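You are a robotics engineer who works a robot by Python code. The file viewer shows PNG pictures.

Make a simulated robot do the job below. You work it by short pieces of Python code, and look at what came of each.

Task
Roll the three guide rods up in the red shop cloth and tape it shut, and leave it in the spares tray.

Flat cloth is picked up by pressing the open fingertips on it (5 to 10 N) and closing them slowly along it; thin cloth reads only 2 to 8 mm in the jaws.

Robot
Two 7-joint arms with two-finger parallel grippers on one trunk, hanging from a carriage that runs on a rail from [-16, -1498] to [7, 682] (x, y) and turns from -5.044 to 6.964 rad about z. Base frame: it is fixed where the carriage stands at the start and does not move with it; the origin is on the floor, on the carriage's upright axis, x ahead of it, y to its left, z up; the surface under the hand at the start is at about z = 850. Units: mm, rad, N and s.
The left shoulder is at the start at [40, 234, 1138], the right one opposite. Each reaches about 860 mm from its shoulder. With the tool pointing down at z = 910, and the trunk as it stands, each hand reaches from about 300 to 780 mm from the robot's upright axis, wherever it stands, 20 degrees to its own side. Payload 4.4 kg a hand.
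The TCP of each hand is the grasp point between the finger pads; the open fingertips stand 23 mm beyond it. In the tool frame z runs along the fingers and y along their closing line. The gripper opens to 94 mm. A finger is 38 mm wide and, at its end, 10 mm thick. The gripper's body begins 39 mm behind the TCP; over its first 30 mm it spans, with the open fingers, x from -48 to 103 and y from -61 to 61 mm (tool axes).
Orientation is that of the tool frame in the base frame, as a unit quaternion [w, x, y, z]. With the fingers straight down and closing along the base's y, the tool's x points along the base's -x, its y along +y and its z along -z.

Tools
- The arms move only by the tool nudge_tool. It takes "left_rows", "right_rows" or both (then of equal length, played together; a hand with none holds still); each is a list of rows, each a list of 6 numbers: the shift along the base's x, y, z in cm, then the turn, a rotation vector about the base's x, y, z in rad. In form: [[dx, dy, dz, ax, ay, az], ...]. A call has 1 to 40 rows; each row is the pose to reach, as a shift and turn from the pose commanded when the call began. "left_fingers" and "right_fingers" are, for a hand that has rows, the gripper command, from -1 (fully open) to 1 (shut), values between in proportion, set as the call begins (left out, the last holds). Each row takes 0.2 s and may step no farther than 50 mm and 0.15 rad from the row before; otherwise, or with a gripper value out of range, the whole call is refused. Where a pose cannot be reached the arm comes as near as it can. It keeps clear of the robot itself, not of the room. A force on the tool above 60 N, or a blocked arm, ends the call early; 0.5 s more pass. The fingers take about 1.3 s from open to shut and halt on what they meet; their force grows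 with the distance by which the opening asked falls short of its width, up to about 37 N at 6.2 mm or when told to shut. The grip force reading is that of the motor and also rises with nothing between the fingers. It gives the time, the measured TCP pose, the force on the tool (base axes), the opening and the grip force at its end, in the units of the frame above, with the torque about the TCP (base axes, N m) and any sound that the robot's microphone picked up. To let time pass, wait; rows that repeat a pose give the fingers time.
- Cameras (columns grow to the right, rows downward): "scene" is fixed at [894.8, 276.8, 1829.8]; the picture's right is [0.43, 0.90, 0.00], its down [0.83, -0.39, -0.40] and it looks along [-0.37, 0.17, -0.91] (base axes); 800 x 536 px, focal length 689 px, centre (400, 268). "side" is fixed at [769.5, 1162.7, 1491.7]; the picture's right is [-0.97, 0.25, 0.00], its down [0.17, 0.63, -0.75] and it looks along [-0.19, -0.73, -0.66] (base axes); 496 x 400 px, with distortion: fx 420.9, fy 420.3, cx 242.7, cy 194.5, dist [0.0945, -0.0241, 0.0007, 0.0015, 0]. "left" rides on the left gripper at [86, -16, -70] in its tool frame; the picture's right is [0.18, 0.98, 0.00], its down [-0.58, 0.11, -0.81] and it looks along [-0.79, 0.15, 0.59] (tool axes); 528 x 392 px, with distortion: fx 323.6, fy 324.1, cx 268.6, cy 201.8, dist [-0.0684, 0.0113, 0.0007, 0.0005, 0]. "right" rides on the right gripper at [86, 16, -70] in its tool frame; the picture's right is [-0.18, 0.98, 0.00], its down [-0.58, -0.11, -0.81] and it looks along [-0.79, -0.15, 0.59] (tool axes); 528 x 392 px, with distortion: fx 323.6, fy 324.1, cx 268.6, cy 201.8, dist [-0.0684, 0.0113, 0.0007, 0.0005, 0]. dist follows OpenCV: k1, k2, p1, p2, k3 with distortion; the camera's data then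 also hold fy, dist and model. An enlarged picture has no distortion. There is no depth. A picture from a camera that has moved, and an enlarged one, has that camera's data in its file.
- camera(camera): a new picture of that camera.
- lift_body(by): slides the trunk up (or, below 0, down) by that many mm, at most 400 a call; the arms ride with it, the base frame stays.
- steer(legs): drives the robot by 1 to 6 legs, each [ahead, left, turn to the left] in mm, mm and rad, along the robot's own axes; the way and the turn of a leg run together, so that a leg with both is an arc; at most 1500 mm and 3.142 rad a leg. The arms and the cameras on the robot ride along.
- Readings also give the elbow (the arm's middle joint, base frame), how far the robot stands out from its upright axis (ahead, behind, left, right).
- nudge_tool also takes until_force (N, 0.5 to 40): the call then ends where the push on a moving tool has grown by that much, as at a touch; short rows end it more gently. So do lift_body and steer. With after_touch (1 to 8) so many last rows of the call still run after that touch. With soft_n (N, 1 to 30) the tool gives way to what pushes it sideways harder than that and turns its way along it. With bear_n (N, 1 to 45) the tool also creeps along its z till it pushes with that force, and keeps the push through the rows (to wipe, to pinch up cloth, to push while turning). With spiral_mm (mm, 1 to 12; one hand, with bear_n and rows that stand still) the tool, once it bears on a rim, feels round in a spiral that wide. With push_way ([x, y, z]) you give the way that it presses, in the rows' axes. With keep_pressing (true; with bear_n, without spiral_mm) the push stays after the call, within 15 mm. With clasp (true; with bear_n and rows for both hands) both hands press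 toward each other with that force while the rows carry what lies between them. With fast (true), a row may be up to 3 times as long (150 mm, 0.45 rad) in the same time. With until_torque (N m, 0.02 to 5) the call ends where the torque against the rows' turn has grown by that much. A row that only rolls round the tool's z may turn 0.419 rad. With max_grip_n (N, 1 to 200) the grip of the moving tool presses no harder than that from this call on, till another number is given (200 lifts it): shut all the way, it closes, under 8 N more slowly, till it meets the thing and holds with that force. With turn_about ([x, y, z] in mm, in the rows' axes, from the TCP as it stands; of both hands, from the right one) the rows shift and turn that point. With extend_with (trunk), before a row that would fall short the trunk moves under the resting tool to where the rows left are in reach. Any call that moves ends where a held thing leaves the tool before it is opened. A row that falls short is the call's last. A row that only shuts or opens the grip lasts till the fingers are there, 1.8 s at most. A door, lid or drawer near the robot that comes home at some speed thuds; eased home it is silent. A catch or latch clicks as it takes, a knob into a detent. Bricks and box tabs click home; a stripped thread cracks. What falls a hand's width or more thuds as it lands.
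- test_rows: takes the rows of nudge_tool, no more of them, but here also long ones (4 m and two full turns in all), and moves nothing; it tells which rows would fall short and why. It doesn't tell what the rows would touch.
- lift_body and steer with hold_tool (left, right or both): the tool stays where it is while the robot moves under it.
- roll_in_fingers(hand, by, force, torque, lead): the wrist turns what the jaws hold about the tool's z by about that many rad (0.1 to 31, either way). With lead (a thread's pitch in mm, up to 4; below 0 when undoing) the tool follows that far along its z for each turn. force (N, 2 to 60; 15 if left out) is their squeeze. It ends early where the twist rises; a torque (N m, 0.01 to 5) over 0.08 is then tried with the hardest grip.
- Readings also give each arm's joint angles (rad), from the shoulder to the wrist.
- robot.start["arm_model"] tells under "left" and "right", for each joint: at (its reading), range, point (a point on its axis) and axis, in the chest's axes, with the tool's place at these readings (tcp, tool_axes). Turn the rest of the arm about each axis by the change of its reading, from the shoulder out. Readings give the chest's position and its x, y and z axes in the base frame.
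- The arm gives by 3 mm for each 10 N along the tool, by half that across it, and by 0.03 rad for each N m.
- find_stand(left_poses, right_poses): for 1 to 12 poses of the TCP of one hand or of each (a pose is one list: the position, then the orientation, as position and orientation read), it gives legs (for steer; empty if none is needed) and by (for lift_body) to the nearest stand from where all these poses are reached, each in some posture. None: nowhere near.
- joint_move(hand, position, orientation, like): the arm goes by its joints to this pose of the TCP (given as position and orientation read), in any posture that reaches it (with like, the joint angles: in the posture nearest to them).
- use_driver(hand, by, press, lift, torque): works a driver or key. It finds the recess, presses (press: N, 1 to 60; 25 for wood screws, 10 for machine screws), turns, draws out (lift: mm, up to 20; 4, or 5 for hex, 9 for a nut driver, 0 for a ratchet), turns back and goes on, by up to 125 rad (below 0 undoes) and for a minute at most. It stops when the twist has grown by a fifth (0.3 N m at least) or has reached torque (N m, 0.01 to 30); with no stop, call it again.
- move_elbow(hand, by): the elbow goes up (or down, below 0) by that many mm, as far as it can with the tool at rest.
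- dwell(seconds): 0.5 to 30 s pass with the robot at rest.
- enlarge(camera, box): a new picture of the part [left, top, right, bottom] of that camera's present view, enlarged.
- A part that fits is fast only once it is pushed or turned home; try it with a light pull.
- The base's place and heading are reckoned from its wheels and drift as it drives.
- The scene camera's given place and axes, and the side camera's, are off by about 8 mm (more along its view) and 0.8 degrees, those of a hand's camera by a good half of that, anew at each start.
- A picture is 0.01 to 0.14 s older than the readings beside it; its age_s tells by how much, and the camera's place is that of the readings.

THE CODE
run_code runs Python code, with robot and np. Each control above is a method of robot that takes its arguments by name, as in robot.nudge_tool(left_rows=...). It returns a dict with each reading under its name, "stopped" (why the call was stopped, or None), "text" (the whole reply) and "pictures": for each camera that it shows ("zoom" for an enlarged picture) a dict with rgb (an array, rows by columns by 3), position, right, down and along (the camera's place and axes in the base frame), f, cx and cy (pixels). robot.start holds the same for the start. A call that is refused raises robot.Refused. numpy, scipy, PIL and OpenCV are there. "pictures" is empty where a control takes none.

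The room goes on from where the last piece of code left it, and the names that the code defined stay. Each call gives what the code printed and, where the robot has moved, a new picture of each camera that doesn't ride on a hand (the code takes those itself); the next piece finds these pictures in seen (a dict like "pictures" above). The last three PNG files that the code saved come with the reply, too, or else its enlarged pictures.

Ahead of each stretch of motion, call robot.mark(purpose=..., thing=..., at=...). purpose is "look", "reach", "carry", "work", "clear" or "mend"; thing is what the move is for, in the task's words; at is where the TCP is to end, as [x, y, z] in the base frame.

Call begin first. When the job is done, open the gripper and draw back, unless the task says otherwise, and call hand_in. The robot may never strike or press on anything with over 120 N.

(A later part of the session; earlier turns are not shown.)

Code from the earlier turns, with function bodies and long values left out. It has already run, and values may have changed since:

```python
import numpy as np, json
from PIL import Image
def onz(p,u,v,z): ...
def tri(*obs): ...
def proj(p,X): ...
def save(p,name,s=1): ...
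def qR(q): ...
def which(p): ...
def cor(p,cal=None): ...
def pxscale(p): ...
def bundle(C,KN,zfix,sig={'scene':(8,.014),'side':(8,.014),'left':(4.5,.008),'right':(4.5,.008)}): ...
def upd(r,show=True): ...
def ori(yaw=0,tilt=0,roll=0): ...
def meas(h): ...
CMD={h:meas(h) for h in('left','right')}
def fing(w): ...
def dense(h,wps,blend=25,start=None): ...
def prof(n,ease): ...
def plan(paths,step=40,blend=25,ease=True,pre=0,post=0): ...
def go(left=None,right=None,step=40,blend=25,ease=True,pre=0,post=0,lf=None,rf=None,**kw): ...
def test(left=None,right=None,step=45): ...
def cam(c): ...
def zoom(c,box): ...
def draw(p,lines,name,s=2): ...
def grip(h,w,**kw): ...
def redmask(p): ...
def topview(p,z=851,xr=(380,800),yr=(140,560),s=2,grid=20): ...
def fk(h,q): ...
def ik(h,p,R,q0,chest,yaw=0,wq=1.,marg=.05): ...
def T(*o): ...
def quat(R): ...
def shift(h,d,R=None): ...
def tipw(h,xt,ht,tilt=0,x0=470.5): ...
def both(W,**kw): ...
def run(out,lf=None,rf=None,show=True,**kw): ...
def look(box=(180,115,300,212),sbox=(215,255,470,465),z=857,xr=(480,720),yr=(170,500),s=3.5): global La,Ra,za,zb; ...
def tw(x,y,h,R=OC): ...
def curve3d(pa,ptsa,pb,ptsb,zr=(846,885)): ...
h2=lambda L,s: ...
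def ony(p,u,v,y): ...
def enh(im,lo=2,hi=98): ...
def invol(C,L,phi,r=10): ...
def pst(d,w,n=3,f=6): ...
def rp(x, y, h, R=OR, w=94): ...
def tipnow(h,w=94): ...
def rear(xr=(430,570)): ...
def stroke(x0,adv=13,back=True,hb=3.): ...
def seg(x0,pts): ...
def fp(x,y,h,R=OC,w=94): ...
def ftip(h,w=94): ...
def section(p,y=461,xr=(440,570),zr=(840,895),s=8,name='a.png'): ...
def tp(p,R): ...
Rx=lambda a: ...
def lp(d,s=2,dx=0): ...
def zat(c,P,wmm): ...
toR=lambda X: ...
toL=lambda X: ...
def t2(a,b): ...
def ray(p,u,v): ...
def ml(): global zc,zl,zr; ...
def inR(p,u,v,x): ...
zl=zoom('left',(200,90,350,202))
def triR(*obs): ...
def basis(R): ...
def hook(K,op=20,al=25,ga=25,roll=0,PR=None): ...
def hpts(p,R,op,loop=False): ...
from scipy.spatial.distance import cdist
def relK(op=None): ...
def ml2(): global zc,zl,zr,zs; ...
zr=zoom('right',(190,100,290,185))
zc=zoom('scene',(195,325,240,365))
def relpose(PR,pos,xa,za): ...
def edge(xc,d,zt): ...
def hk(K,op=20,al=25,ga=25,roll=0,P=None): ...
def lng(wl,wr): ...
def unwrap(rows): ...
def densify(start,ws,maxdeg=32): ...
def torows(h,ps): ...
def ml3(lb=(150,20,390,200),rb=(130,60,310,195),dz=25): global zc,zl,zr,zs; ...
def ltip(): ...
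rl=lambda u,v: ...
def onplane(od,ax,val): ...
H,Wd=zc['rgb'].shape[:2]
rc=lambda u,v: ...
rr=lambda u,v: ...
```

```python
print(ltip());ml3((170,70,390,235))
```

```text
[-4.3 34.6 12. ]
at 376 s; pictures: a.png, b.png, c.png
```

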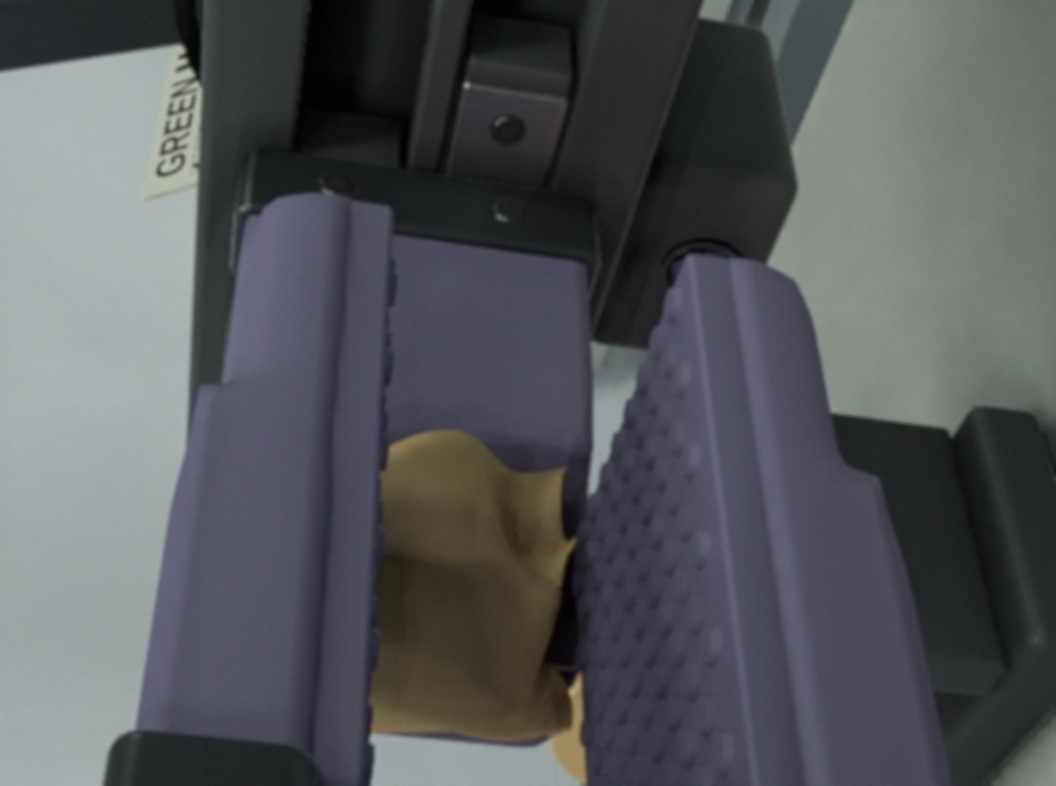

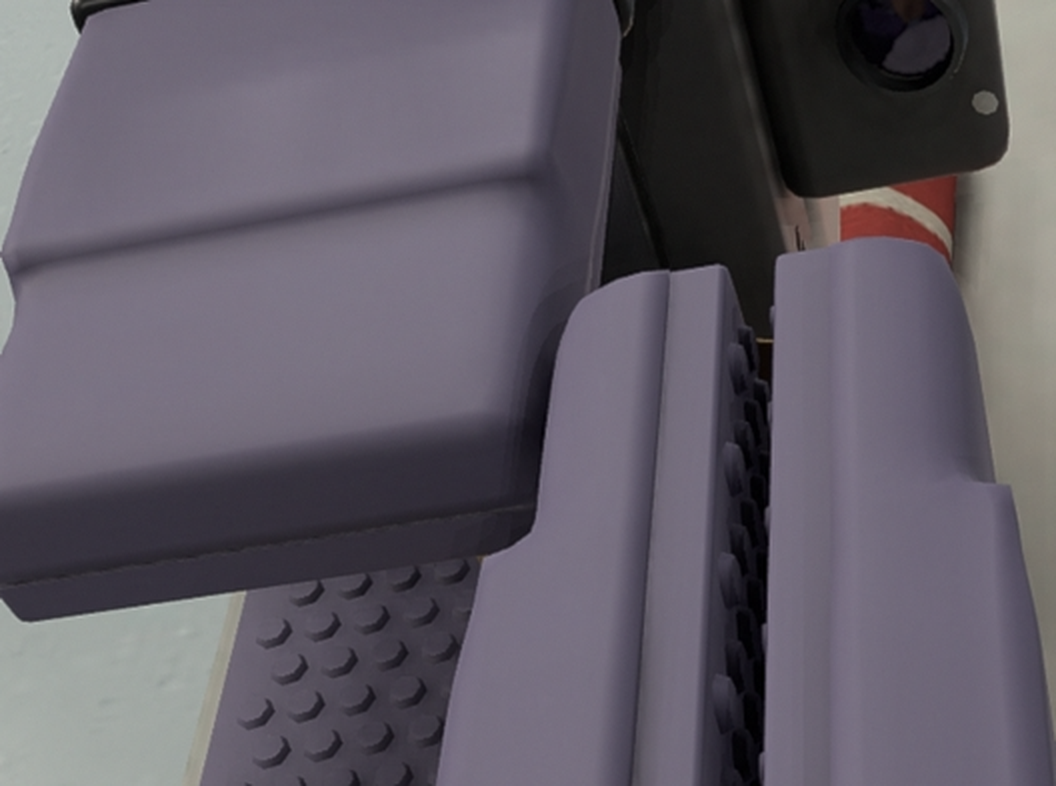

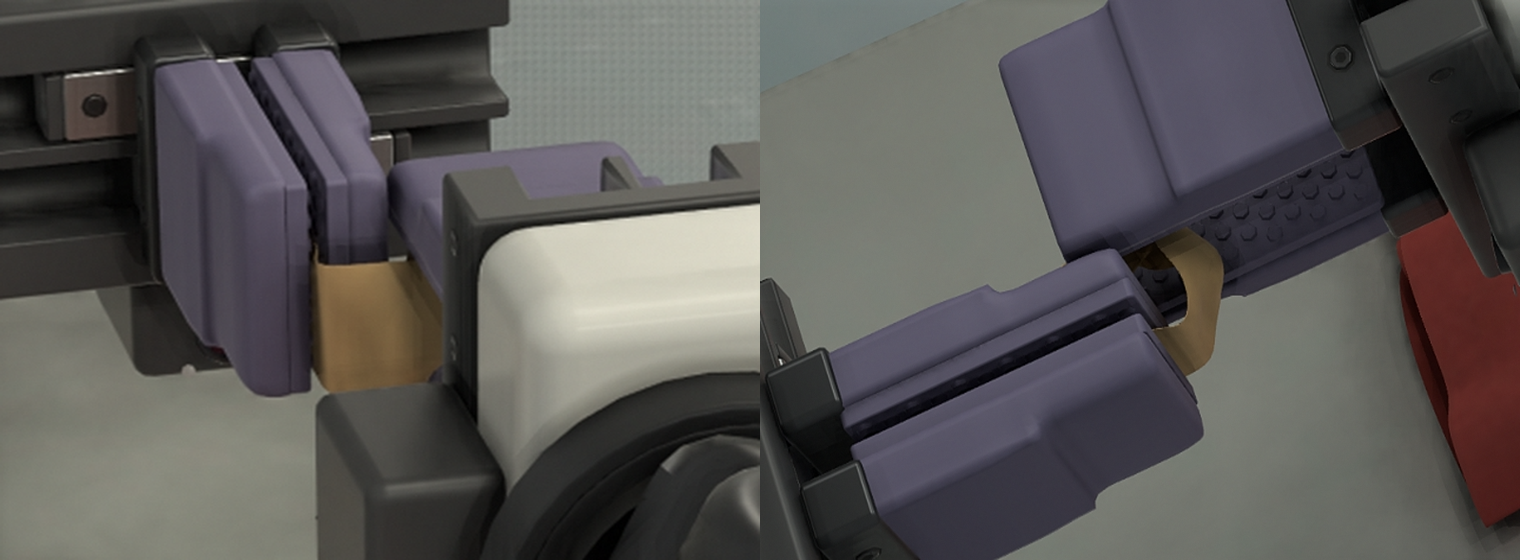

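```python
try: r=go(left=[(CMD['left'][0]+np.array([-4.5,10,0]),CMD['left'][1])],step=2.5,post=1)
except RuntimeError as e: print('slip')
print(ltip());ml3((170,70,390,235))
```

```text
t 377.2 stopped: None
   left [502.3, 199.1, 1011.3] cmd [ 501.4  197.7 1011. ] F [0.3, 0.0, 0.4] T [-0.01, -0.01, 0.0] open 23.4 g 0.0
[-3.9 38.2 23.3]
at 377 s; pictures: scene, side, a.png, b.png, c.png
```

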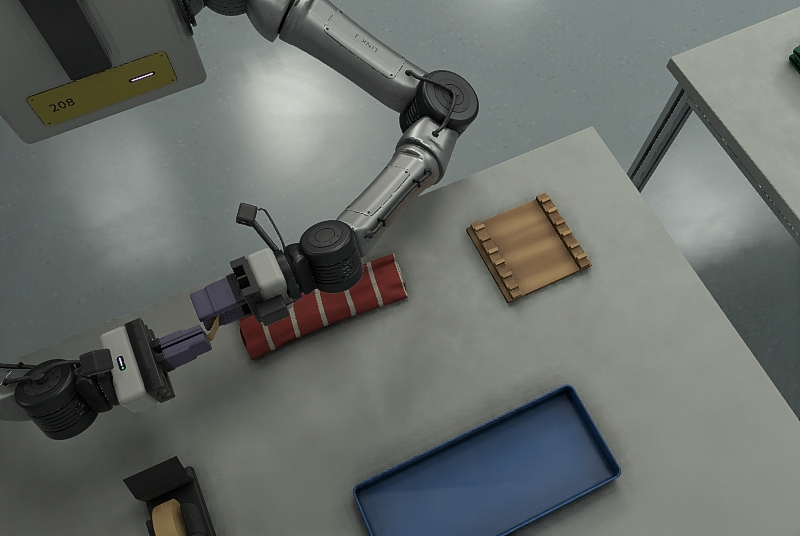

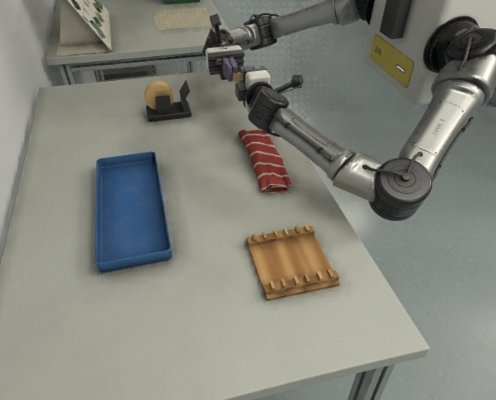

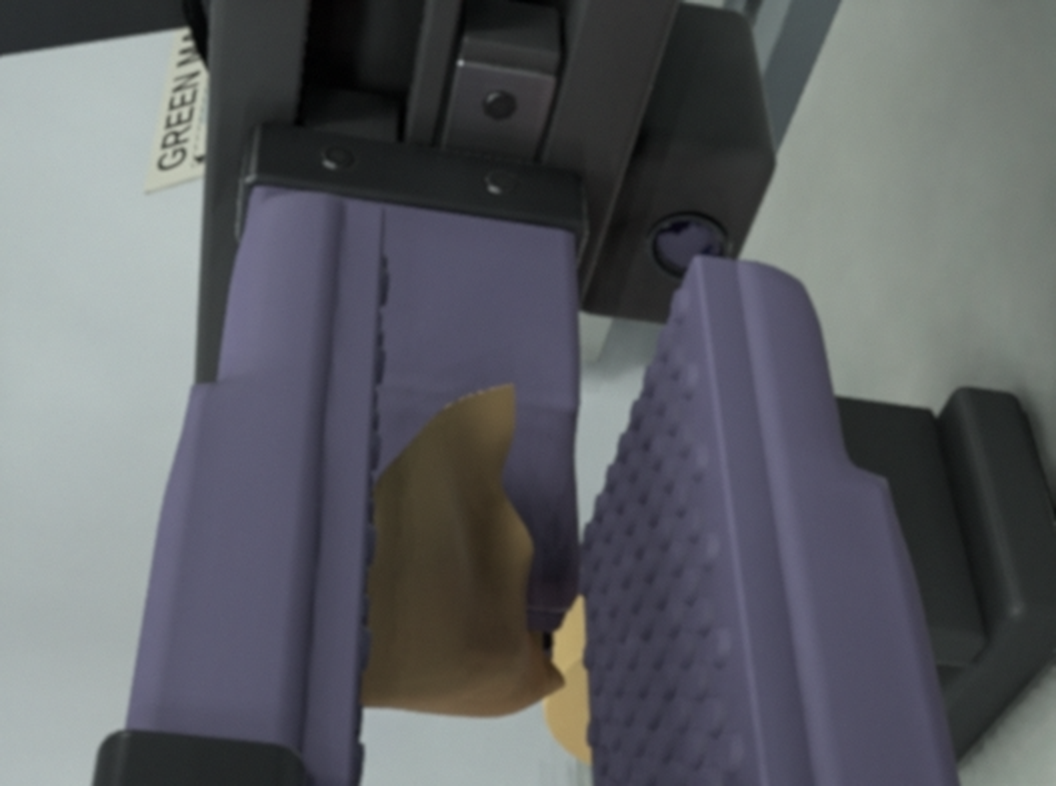

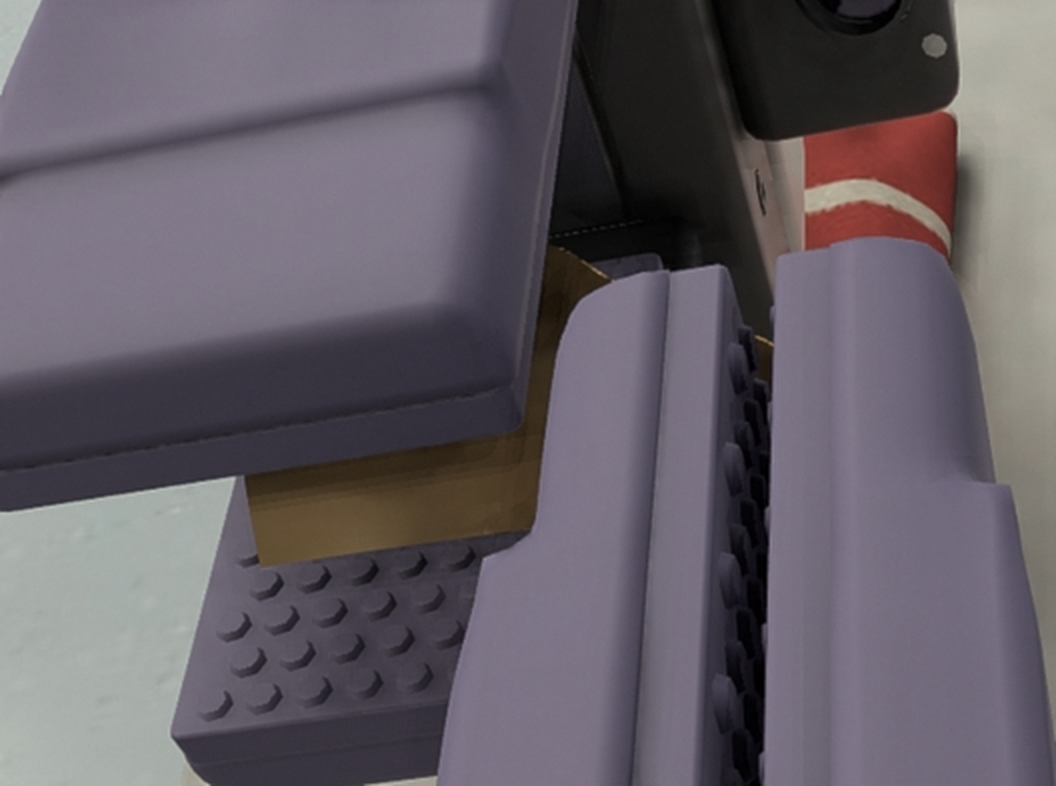

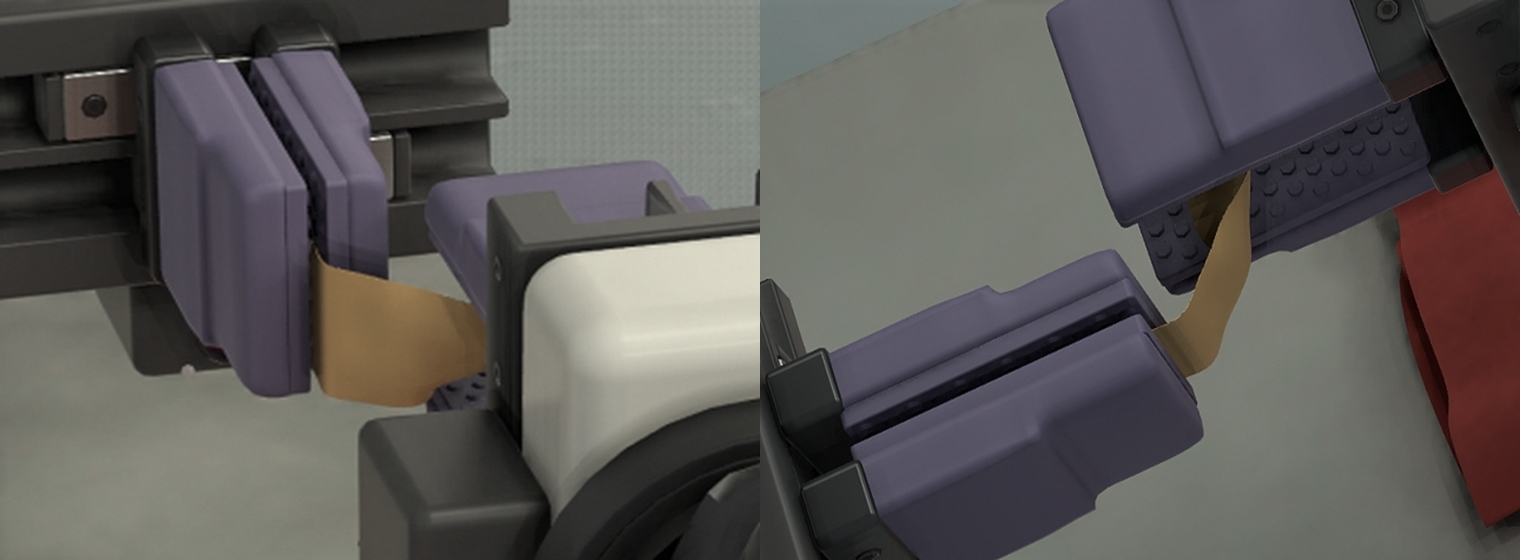

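```python
pr,Rr=meas('right')
rl=lambda u,v:ray(zl,u/2,v/2);rr=lambda u,v:ray(zr,u/2,v/2)
print('-x corner',triR(rl(514,385),rr(260,565)))
H,Wd=zc['rgb'].shape[:2];rc=lambda u,v:ray(cor(zc),(u-760)*Wd/760,v*H/560)
print([tuple(float(t) for t in (onplane(rc(u,v),0,7)[1:]*[-1,1]+[-1.6,-1.3]).round(1)) for u,v in((1150,331),(1182,315),(1205,265),(1225,215),(1249,172))])
P=pr+Rr.apply([0,-25,35])
zc=zat('scene',P,70);save(zc,'c.png',1.3)
zr=zoom('right',(130,90,250,180));save(zr,'b.png',2)
zl=zoom('left',(230,130,320,230));save(zl,'a.png',2)
```

```text
-x corner (array([ -6.8, -45.8,  33.6]), [1.0, 1.0])
[(-0.3, 22.6), (-0.2, 28.5), (6.1, 34.9), (12.7, 40.8), (17.9, 47.0)]
at 377 s; pictures: c.png, b.png, a.png
```

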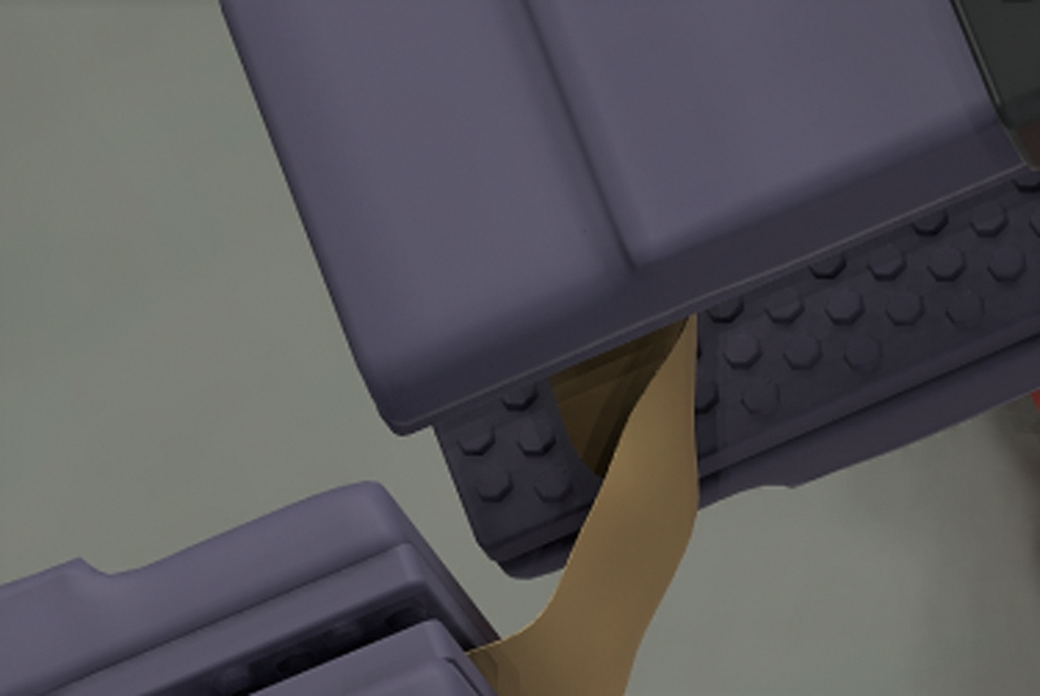

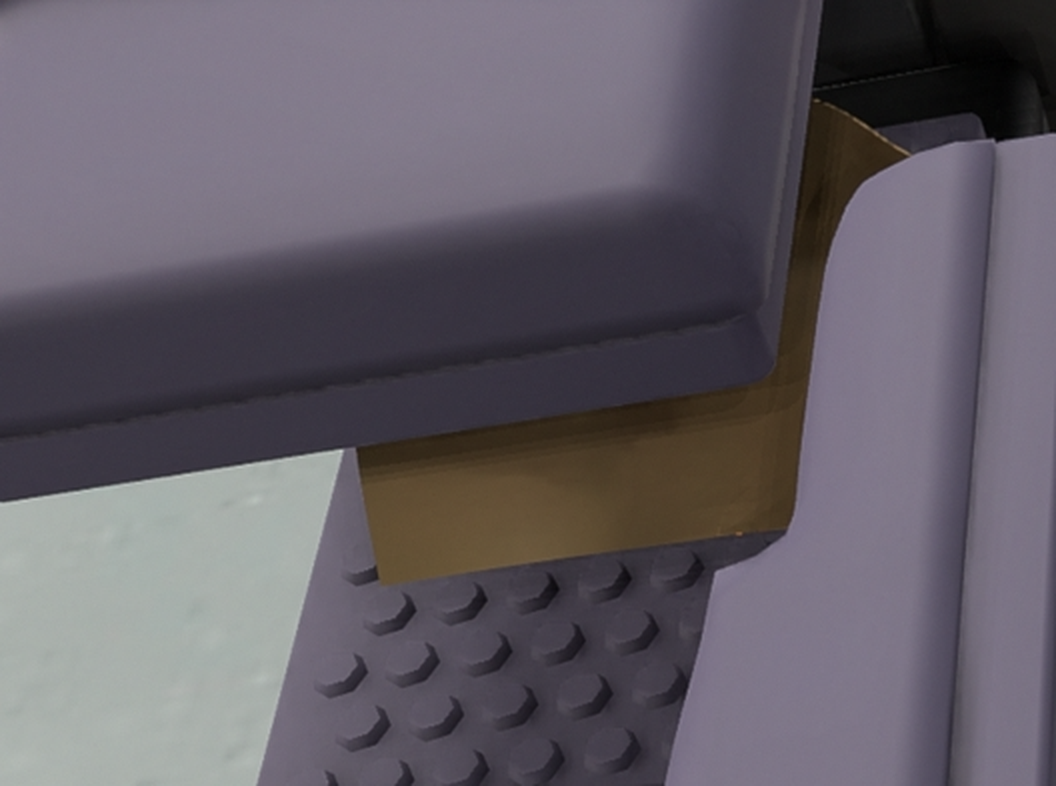

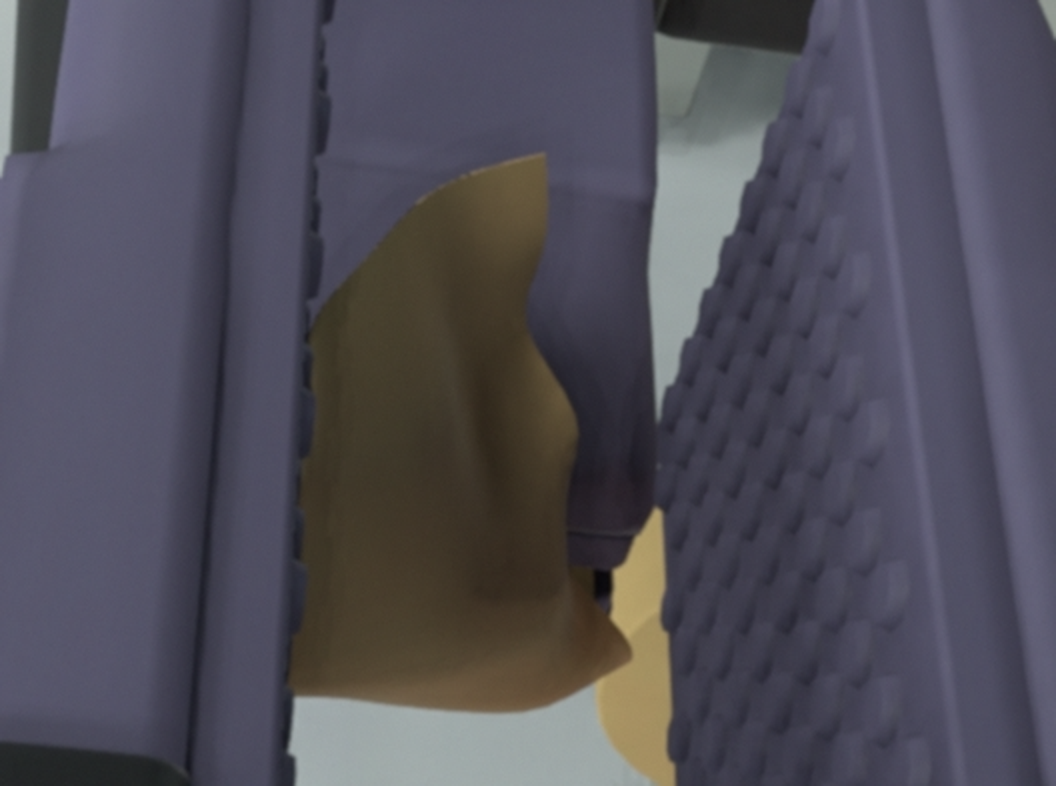

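```python
zl0,zr0=zl,zr
r=run({'left':[CMD['left']]*2},lf=28)
zr=zoom('right',(130,90,250,180));zl=zoom('left',(230,130,320,230))
Image.fromarray(np.hstack([zl0['rgb'],zl['rgb']]).astype('uint8')).resize((1584,590),Image.LANCZOS).save('a.png')
Image.fromarray(np.hstack([zr0['rgb'],zr['rgb']]).astype('uint8')).resize((1584,590),Image.LANCZOS).save('b.png')
zc=zat('scene',P,70);save(zc,'c.png',1.3)
```

```text
t 378.2 stopped: None
   left [502.3, 199.0, 1011.2] cmd [ 501.4  197.7 1011. ] F [-0.5, 0.2, 0.8] T [0.0, 0.02, 0.02] open 28.2 g 0.0
at 378 s; pictures: scene, side, a.png, b.png, c.png
```

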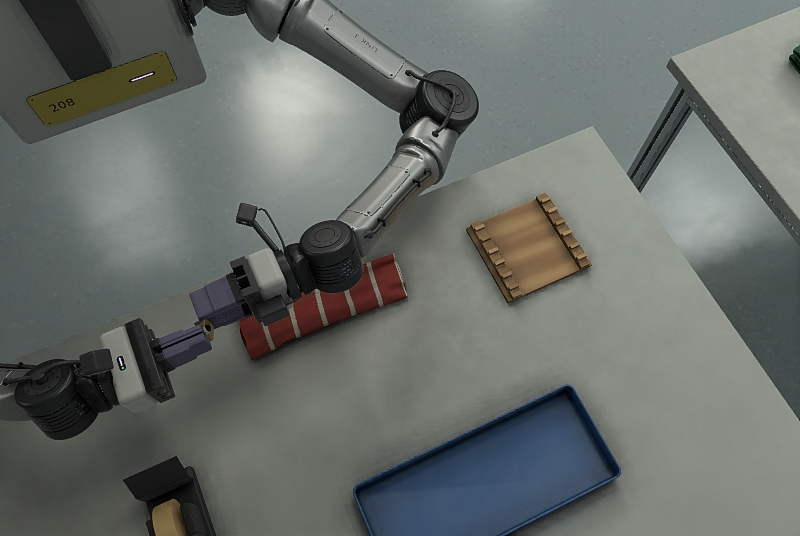

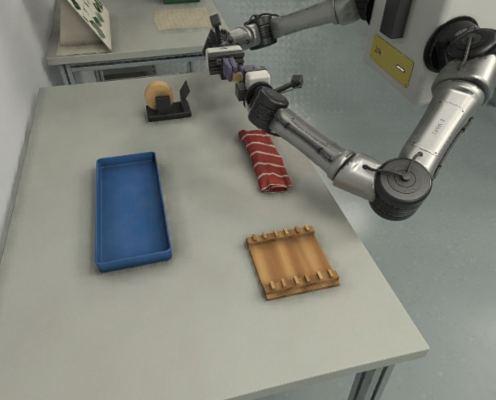

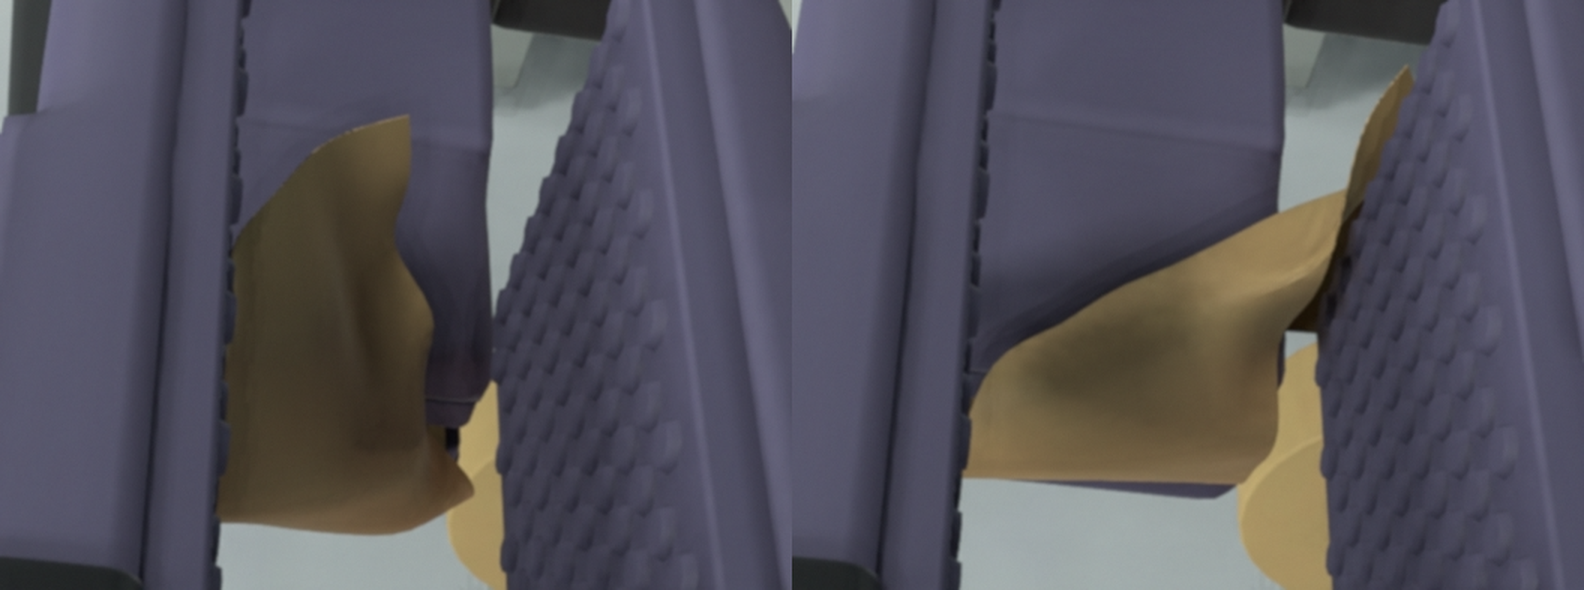

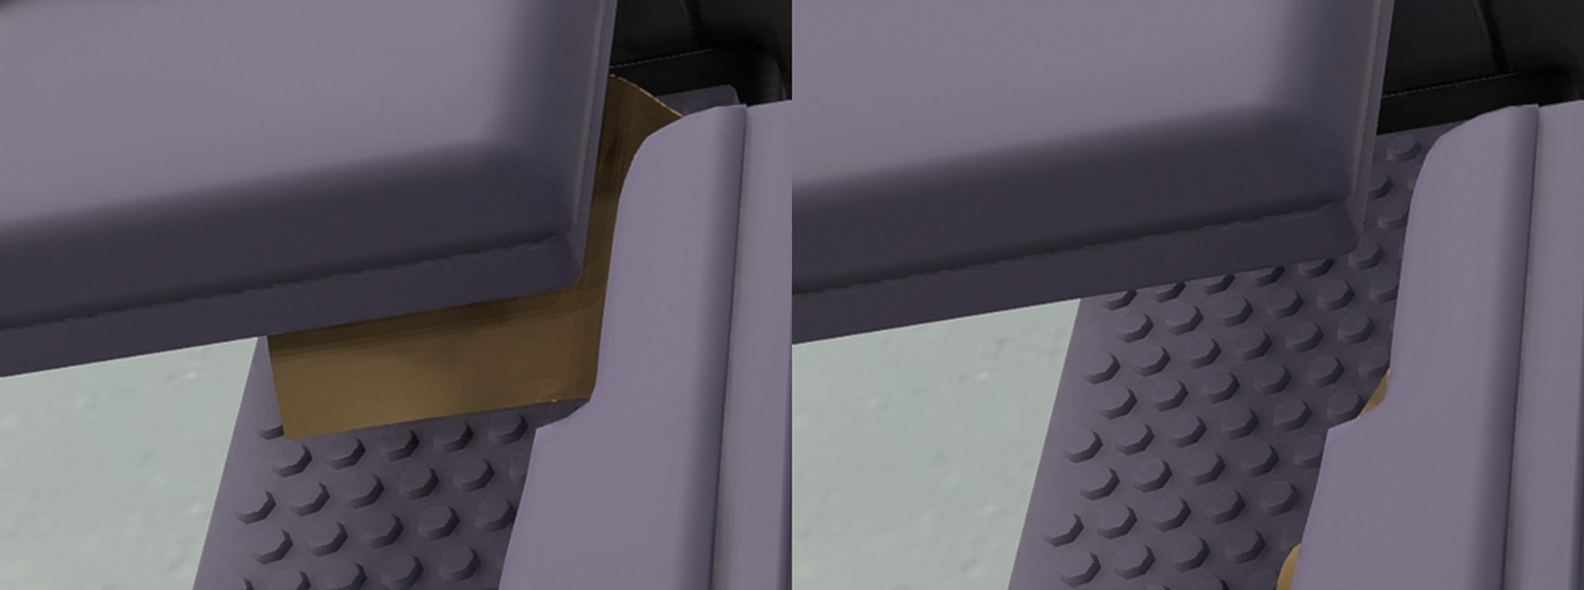

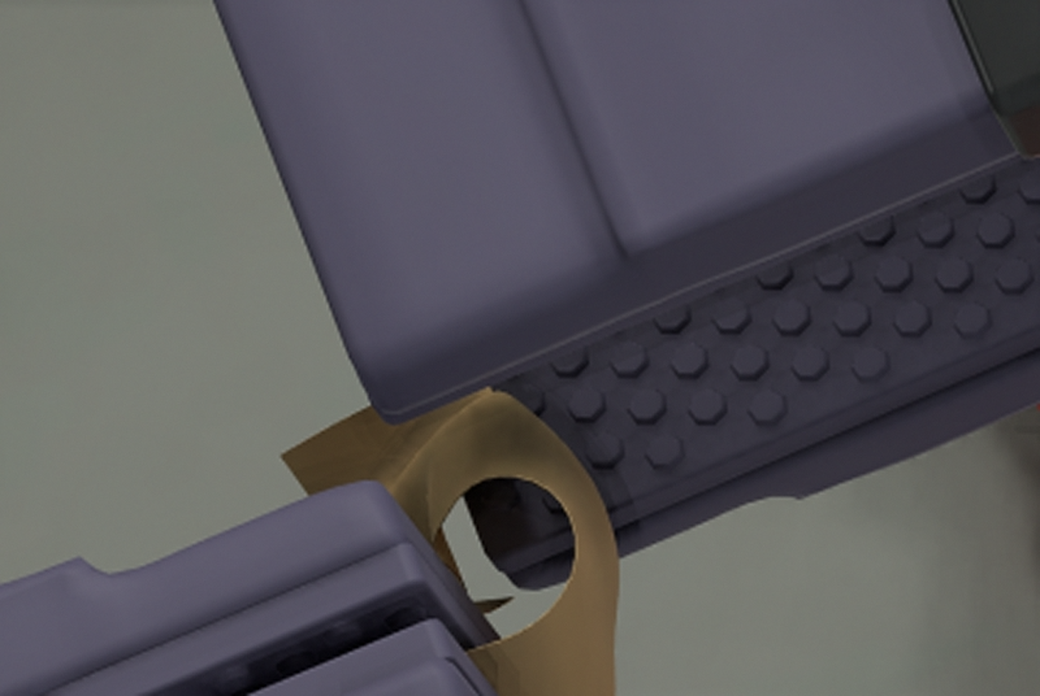

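```python
import inspect,time
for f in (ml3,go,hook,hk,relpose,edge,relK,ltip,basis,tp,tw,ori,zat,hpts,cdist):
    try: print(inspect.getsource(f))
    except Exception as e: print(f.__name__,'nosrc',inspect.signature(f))
ml3((170,70,390,235))
print(meas('left'),meas('right'))
```

```text
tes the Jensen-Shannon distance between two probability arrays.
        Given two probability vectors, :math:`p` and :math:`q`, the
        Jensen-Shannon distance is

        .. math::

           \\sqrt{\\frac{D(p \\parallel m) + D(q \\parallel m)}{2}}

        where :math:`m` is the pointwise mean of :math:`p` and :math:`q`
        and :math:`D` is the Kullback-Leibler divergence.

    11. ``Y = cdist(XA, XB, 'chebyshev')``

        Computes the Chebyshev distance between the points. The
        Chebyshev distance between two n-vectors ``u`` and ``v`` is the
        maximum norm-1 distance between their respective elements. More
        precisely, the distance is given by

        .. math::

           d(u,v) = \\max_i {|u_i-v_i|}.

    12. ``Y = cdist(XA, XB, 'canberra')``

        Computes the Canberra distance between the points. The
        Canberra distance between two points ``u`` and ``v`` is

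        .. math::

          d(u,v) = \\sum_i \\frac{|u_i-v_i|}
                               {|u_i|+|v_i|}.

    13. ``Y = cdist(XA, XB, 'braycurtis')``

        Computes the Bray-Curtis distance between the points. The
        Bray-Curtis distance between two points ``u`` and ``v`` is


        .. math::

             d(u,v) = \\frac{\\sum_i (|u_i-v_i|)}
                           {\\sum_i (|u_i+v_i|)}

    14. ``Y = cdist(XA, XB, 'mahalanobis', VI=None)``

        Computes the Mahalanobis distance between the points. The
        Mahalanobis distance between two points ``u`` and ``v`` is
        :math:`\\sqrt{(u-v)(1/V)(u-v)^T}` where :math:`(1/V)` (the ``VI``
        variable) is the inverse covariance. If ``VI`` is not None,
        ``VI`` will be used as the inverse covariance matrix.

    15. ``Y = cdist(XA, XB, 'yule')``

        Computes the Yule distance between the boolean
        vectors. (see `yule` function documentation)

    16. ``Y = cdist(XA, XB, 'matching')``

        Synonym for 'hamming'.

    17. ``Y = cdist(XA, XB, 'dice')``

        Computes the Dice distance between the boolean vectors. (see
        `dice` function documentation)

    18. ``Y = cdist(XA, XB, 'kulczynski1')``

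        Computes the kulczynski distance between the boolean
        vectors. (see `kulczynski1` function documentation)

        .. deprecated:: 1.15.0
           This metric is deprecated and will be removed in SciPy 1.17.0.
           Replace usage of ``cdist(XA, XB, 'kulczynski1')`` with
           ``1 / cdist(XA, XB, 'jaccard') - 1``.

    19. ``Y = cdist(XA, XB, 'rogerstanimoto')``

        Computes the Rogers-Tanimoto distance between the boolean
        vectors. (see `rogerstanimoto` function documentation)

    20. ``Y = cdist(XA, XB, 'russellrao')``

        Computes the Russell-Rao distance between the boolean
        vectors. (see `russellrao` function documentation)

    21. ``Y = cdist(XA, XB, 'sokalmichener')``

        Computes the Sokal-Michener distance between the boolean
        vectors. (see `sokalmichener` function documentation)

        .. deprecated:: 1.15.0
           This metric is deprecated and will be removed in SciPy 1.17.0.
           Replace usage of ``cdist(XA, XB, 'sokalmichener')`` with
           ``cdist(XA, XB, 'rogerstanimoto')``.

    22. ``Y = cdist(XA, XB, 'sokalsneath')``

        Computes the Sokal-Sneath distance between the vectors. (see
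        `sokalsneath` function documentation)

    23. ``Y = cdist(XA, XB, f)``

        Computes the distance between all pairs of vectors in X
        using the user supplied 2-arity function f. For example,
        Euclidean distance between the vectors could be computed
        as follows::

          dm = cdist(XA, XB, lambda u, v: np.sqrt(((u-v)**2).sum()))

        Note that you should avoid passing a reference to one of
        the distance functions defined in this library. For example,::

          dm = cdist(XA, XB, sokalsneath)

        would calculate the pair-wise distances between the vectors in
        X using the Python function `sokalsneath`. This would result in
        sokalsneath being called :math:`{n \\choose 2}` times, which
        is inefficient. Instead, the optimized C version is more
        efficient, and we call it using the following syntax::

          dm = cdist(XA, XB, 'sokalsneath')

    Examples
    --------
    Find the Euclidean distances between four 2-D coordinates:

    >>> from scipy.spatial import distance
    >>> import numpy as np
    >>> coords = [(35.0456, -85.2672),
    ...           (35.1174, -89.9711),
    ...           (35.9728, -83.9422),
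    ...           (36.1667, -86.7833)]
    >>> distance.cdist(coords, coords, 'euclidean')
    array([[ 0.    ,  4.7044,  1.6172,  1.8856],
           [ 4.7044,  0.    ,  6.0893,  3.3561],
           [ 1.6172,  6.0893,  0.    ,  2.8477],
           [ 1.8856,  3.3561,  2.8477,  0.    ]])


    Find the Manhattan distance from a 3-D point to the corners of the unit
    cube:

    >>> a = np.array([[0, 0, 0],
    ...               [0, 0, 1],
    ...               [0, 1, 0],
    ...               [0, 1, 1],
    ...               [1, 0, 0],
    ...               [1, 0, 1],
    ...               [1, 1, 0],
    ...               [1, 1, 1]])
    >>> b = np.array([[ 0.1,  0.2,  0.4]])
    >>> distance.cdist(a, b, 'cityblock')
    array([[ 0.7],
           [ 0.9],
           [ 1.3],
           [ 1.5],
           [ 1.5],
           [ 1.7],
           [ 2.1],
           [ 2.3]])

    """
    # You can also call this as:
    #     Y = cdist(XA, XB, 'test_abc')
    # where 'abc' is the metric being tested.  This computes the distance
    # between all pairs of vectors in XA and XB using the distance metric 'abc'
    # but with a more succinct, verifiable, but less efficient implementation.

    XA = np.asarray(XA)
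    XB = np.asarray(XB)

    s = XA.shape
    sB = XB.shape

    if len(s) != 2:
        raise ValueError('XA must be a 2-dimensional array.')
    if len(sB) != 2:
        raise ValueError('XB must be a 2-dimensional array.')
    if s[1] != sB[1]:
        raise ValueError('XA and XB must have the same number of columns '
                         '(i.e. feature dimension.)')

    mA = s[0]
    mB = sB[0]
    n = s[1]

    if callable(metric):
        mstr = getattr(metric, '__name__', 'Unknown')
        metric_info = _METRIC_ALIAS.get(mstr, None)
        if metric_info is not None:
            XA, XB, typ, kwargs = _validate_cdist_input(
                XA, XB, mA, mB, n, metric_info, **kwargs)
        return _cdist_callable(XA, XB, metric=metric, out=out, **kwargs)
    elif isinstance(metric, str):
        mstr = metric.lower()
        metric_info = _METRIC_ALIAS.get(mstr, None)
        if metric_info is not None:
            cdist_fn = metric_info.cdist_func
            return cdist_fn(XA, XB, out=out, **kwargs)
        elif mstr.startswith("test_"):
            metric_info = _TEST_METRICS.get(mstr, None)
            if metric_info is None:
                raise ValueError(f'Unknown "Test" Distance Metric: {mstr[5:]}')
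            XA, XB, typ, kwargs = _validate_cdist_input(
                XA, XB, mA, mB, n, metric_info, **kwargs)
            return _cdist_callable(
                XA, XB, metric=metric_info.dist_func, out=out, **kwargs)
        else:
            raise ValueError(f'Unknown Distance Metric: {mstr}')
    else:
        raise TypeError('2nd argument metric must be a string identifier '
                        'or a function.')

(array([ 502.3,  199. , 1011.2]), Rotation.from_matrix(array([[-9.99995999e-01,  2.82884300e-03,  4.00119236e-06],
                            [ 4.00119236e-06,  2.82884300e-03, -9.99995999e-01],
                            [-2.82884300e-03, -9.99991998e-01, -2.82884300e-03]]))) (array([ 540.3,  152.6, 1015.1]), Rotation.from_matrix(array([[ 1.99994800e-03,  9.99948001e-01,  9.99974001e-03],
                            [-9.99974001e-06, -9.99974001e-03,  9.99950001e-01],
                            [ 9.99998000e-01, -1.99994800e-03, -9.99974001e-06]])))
at 378 s; pictures: a.png, b.png, c.png
```

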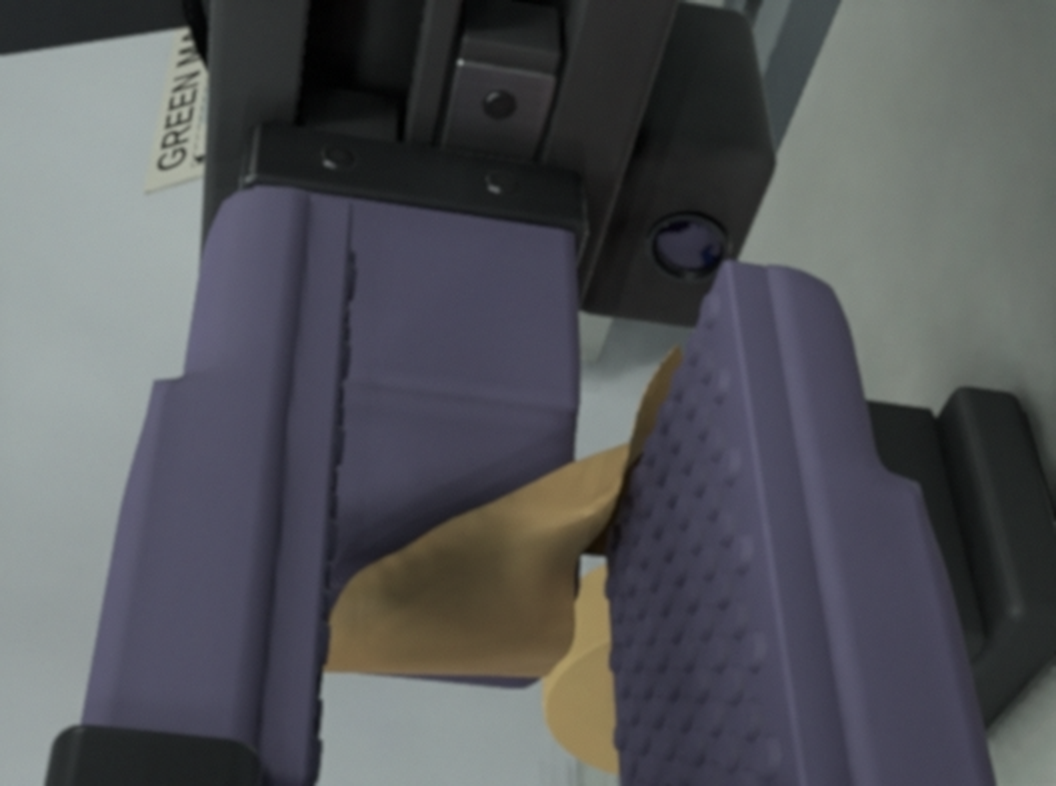

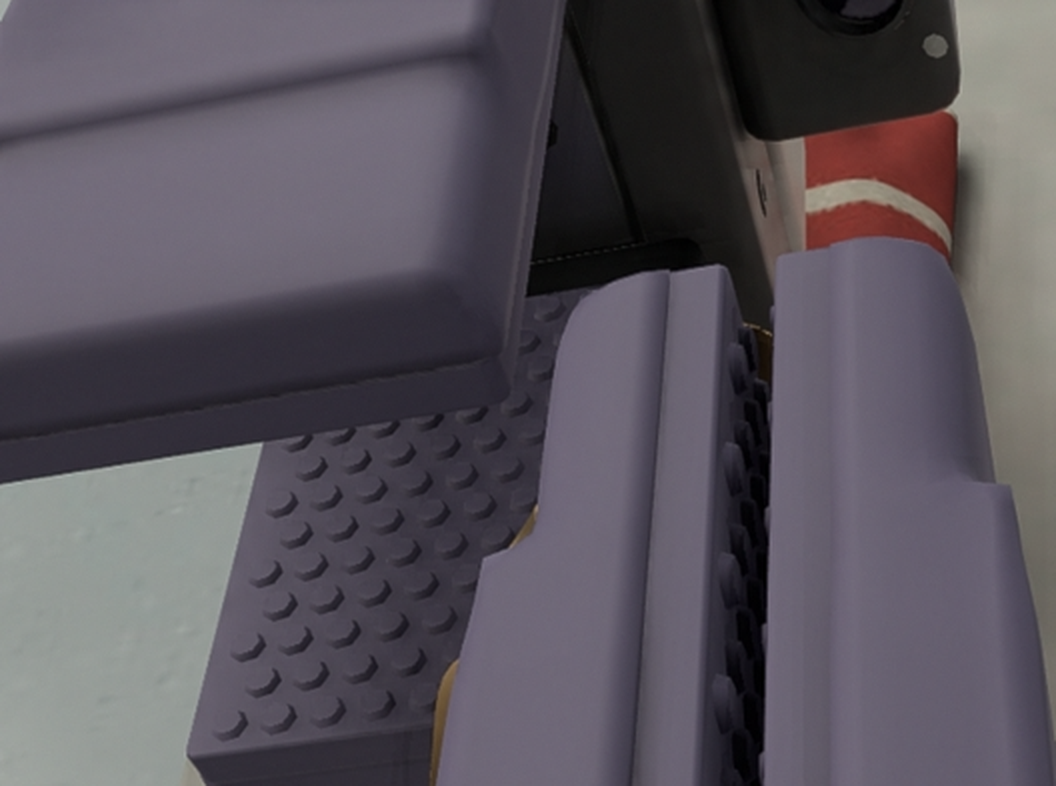

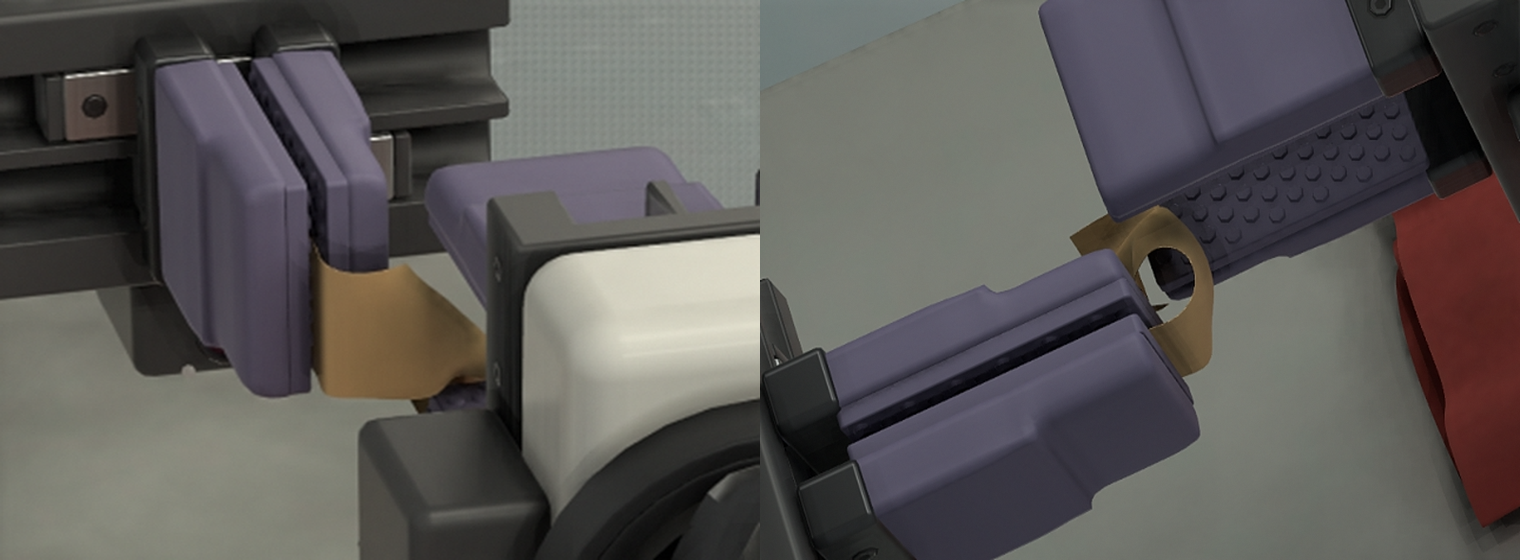

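```python
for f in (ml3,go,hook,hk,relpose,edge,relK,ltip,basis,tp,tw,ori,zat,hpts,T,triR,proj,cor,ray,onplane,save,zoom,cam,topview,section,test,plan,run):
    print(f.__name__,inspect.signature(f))
s=cam('scene'); save(s['rgb'],'a.png') if False else None
from PIL import Image
Image.fromarray(s['rgb']).resize((1600,1072)).save('a.png')
z=zat('scene',(700,50,920),220); Image.fromarray(z['rgb']).save('b.png')
z=zat('side',(700,50,920),260); Image.fromarray(z['rgb']).save('c.png')
```

```text
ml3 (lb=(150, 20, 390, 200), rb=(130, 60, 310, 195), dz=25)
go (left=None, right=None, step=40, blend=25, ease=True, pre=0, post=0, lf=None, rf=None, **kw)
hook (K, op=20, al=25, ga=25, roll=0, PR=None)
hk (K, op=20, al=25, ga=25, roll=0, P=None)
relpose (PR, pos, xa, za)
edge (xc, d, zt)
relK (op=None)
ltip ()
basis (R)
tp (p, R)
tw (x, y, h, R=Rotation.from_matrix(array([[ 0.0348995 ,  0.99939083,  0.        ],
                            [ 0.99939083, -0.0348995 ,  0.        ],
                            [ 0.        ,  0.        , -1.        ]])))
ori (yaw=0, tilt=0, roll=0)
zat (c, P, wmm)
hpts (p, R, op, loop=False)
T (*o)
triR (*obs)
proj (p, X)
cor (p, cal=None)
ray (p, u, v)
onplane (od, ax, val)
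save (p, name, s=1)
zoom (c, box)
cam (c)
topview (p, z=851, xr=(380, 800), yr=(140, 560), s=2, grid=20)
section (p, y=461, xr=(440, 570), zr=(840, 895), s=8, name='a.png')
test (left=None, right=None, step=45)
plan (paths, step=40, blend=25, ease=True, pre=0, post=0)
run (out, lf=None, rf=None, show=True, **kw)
at 378 s; pictures: a.png, b.png, c.png
```

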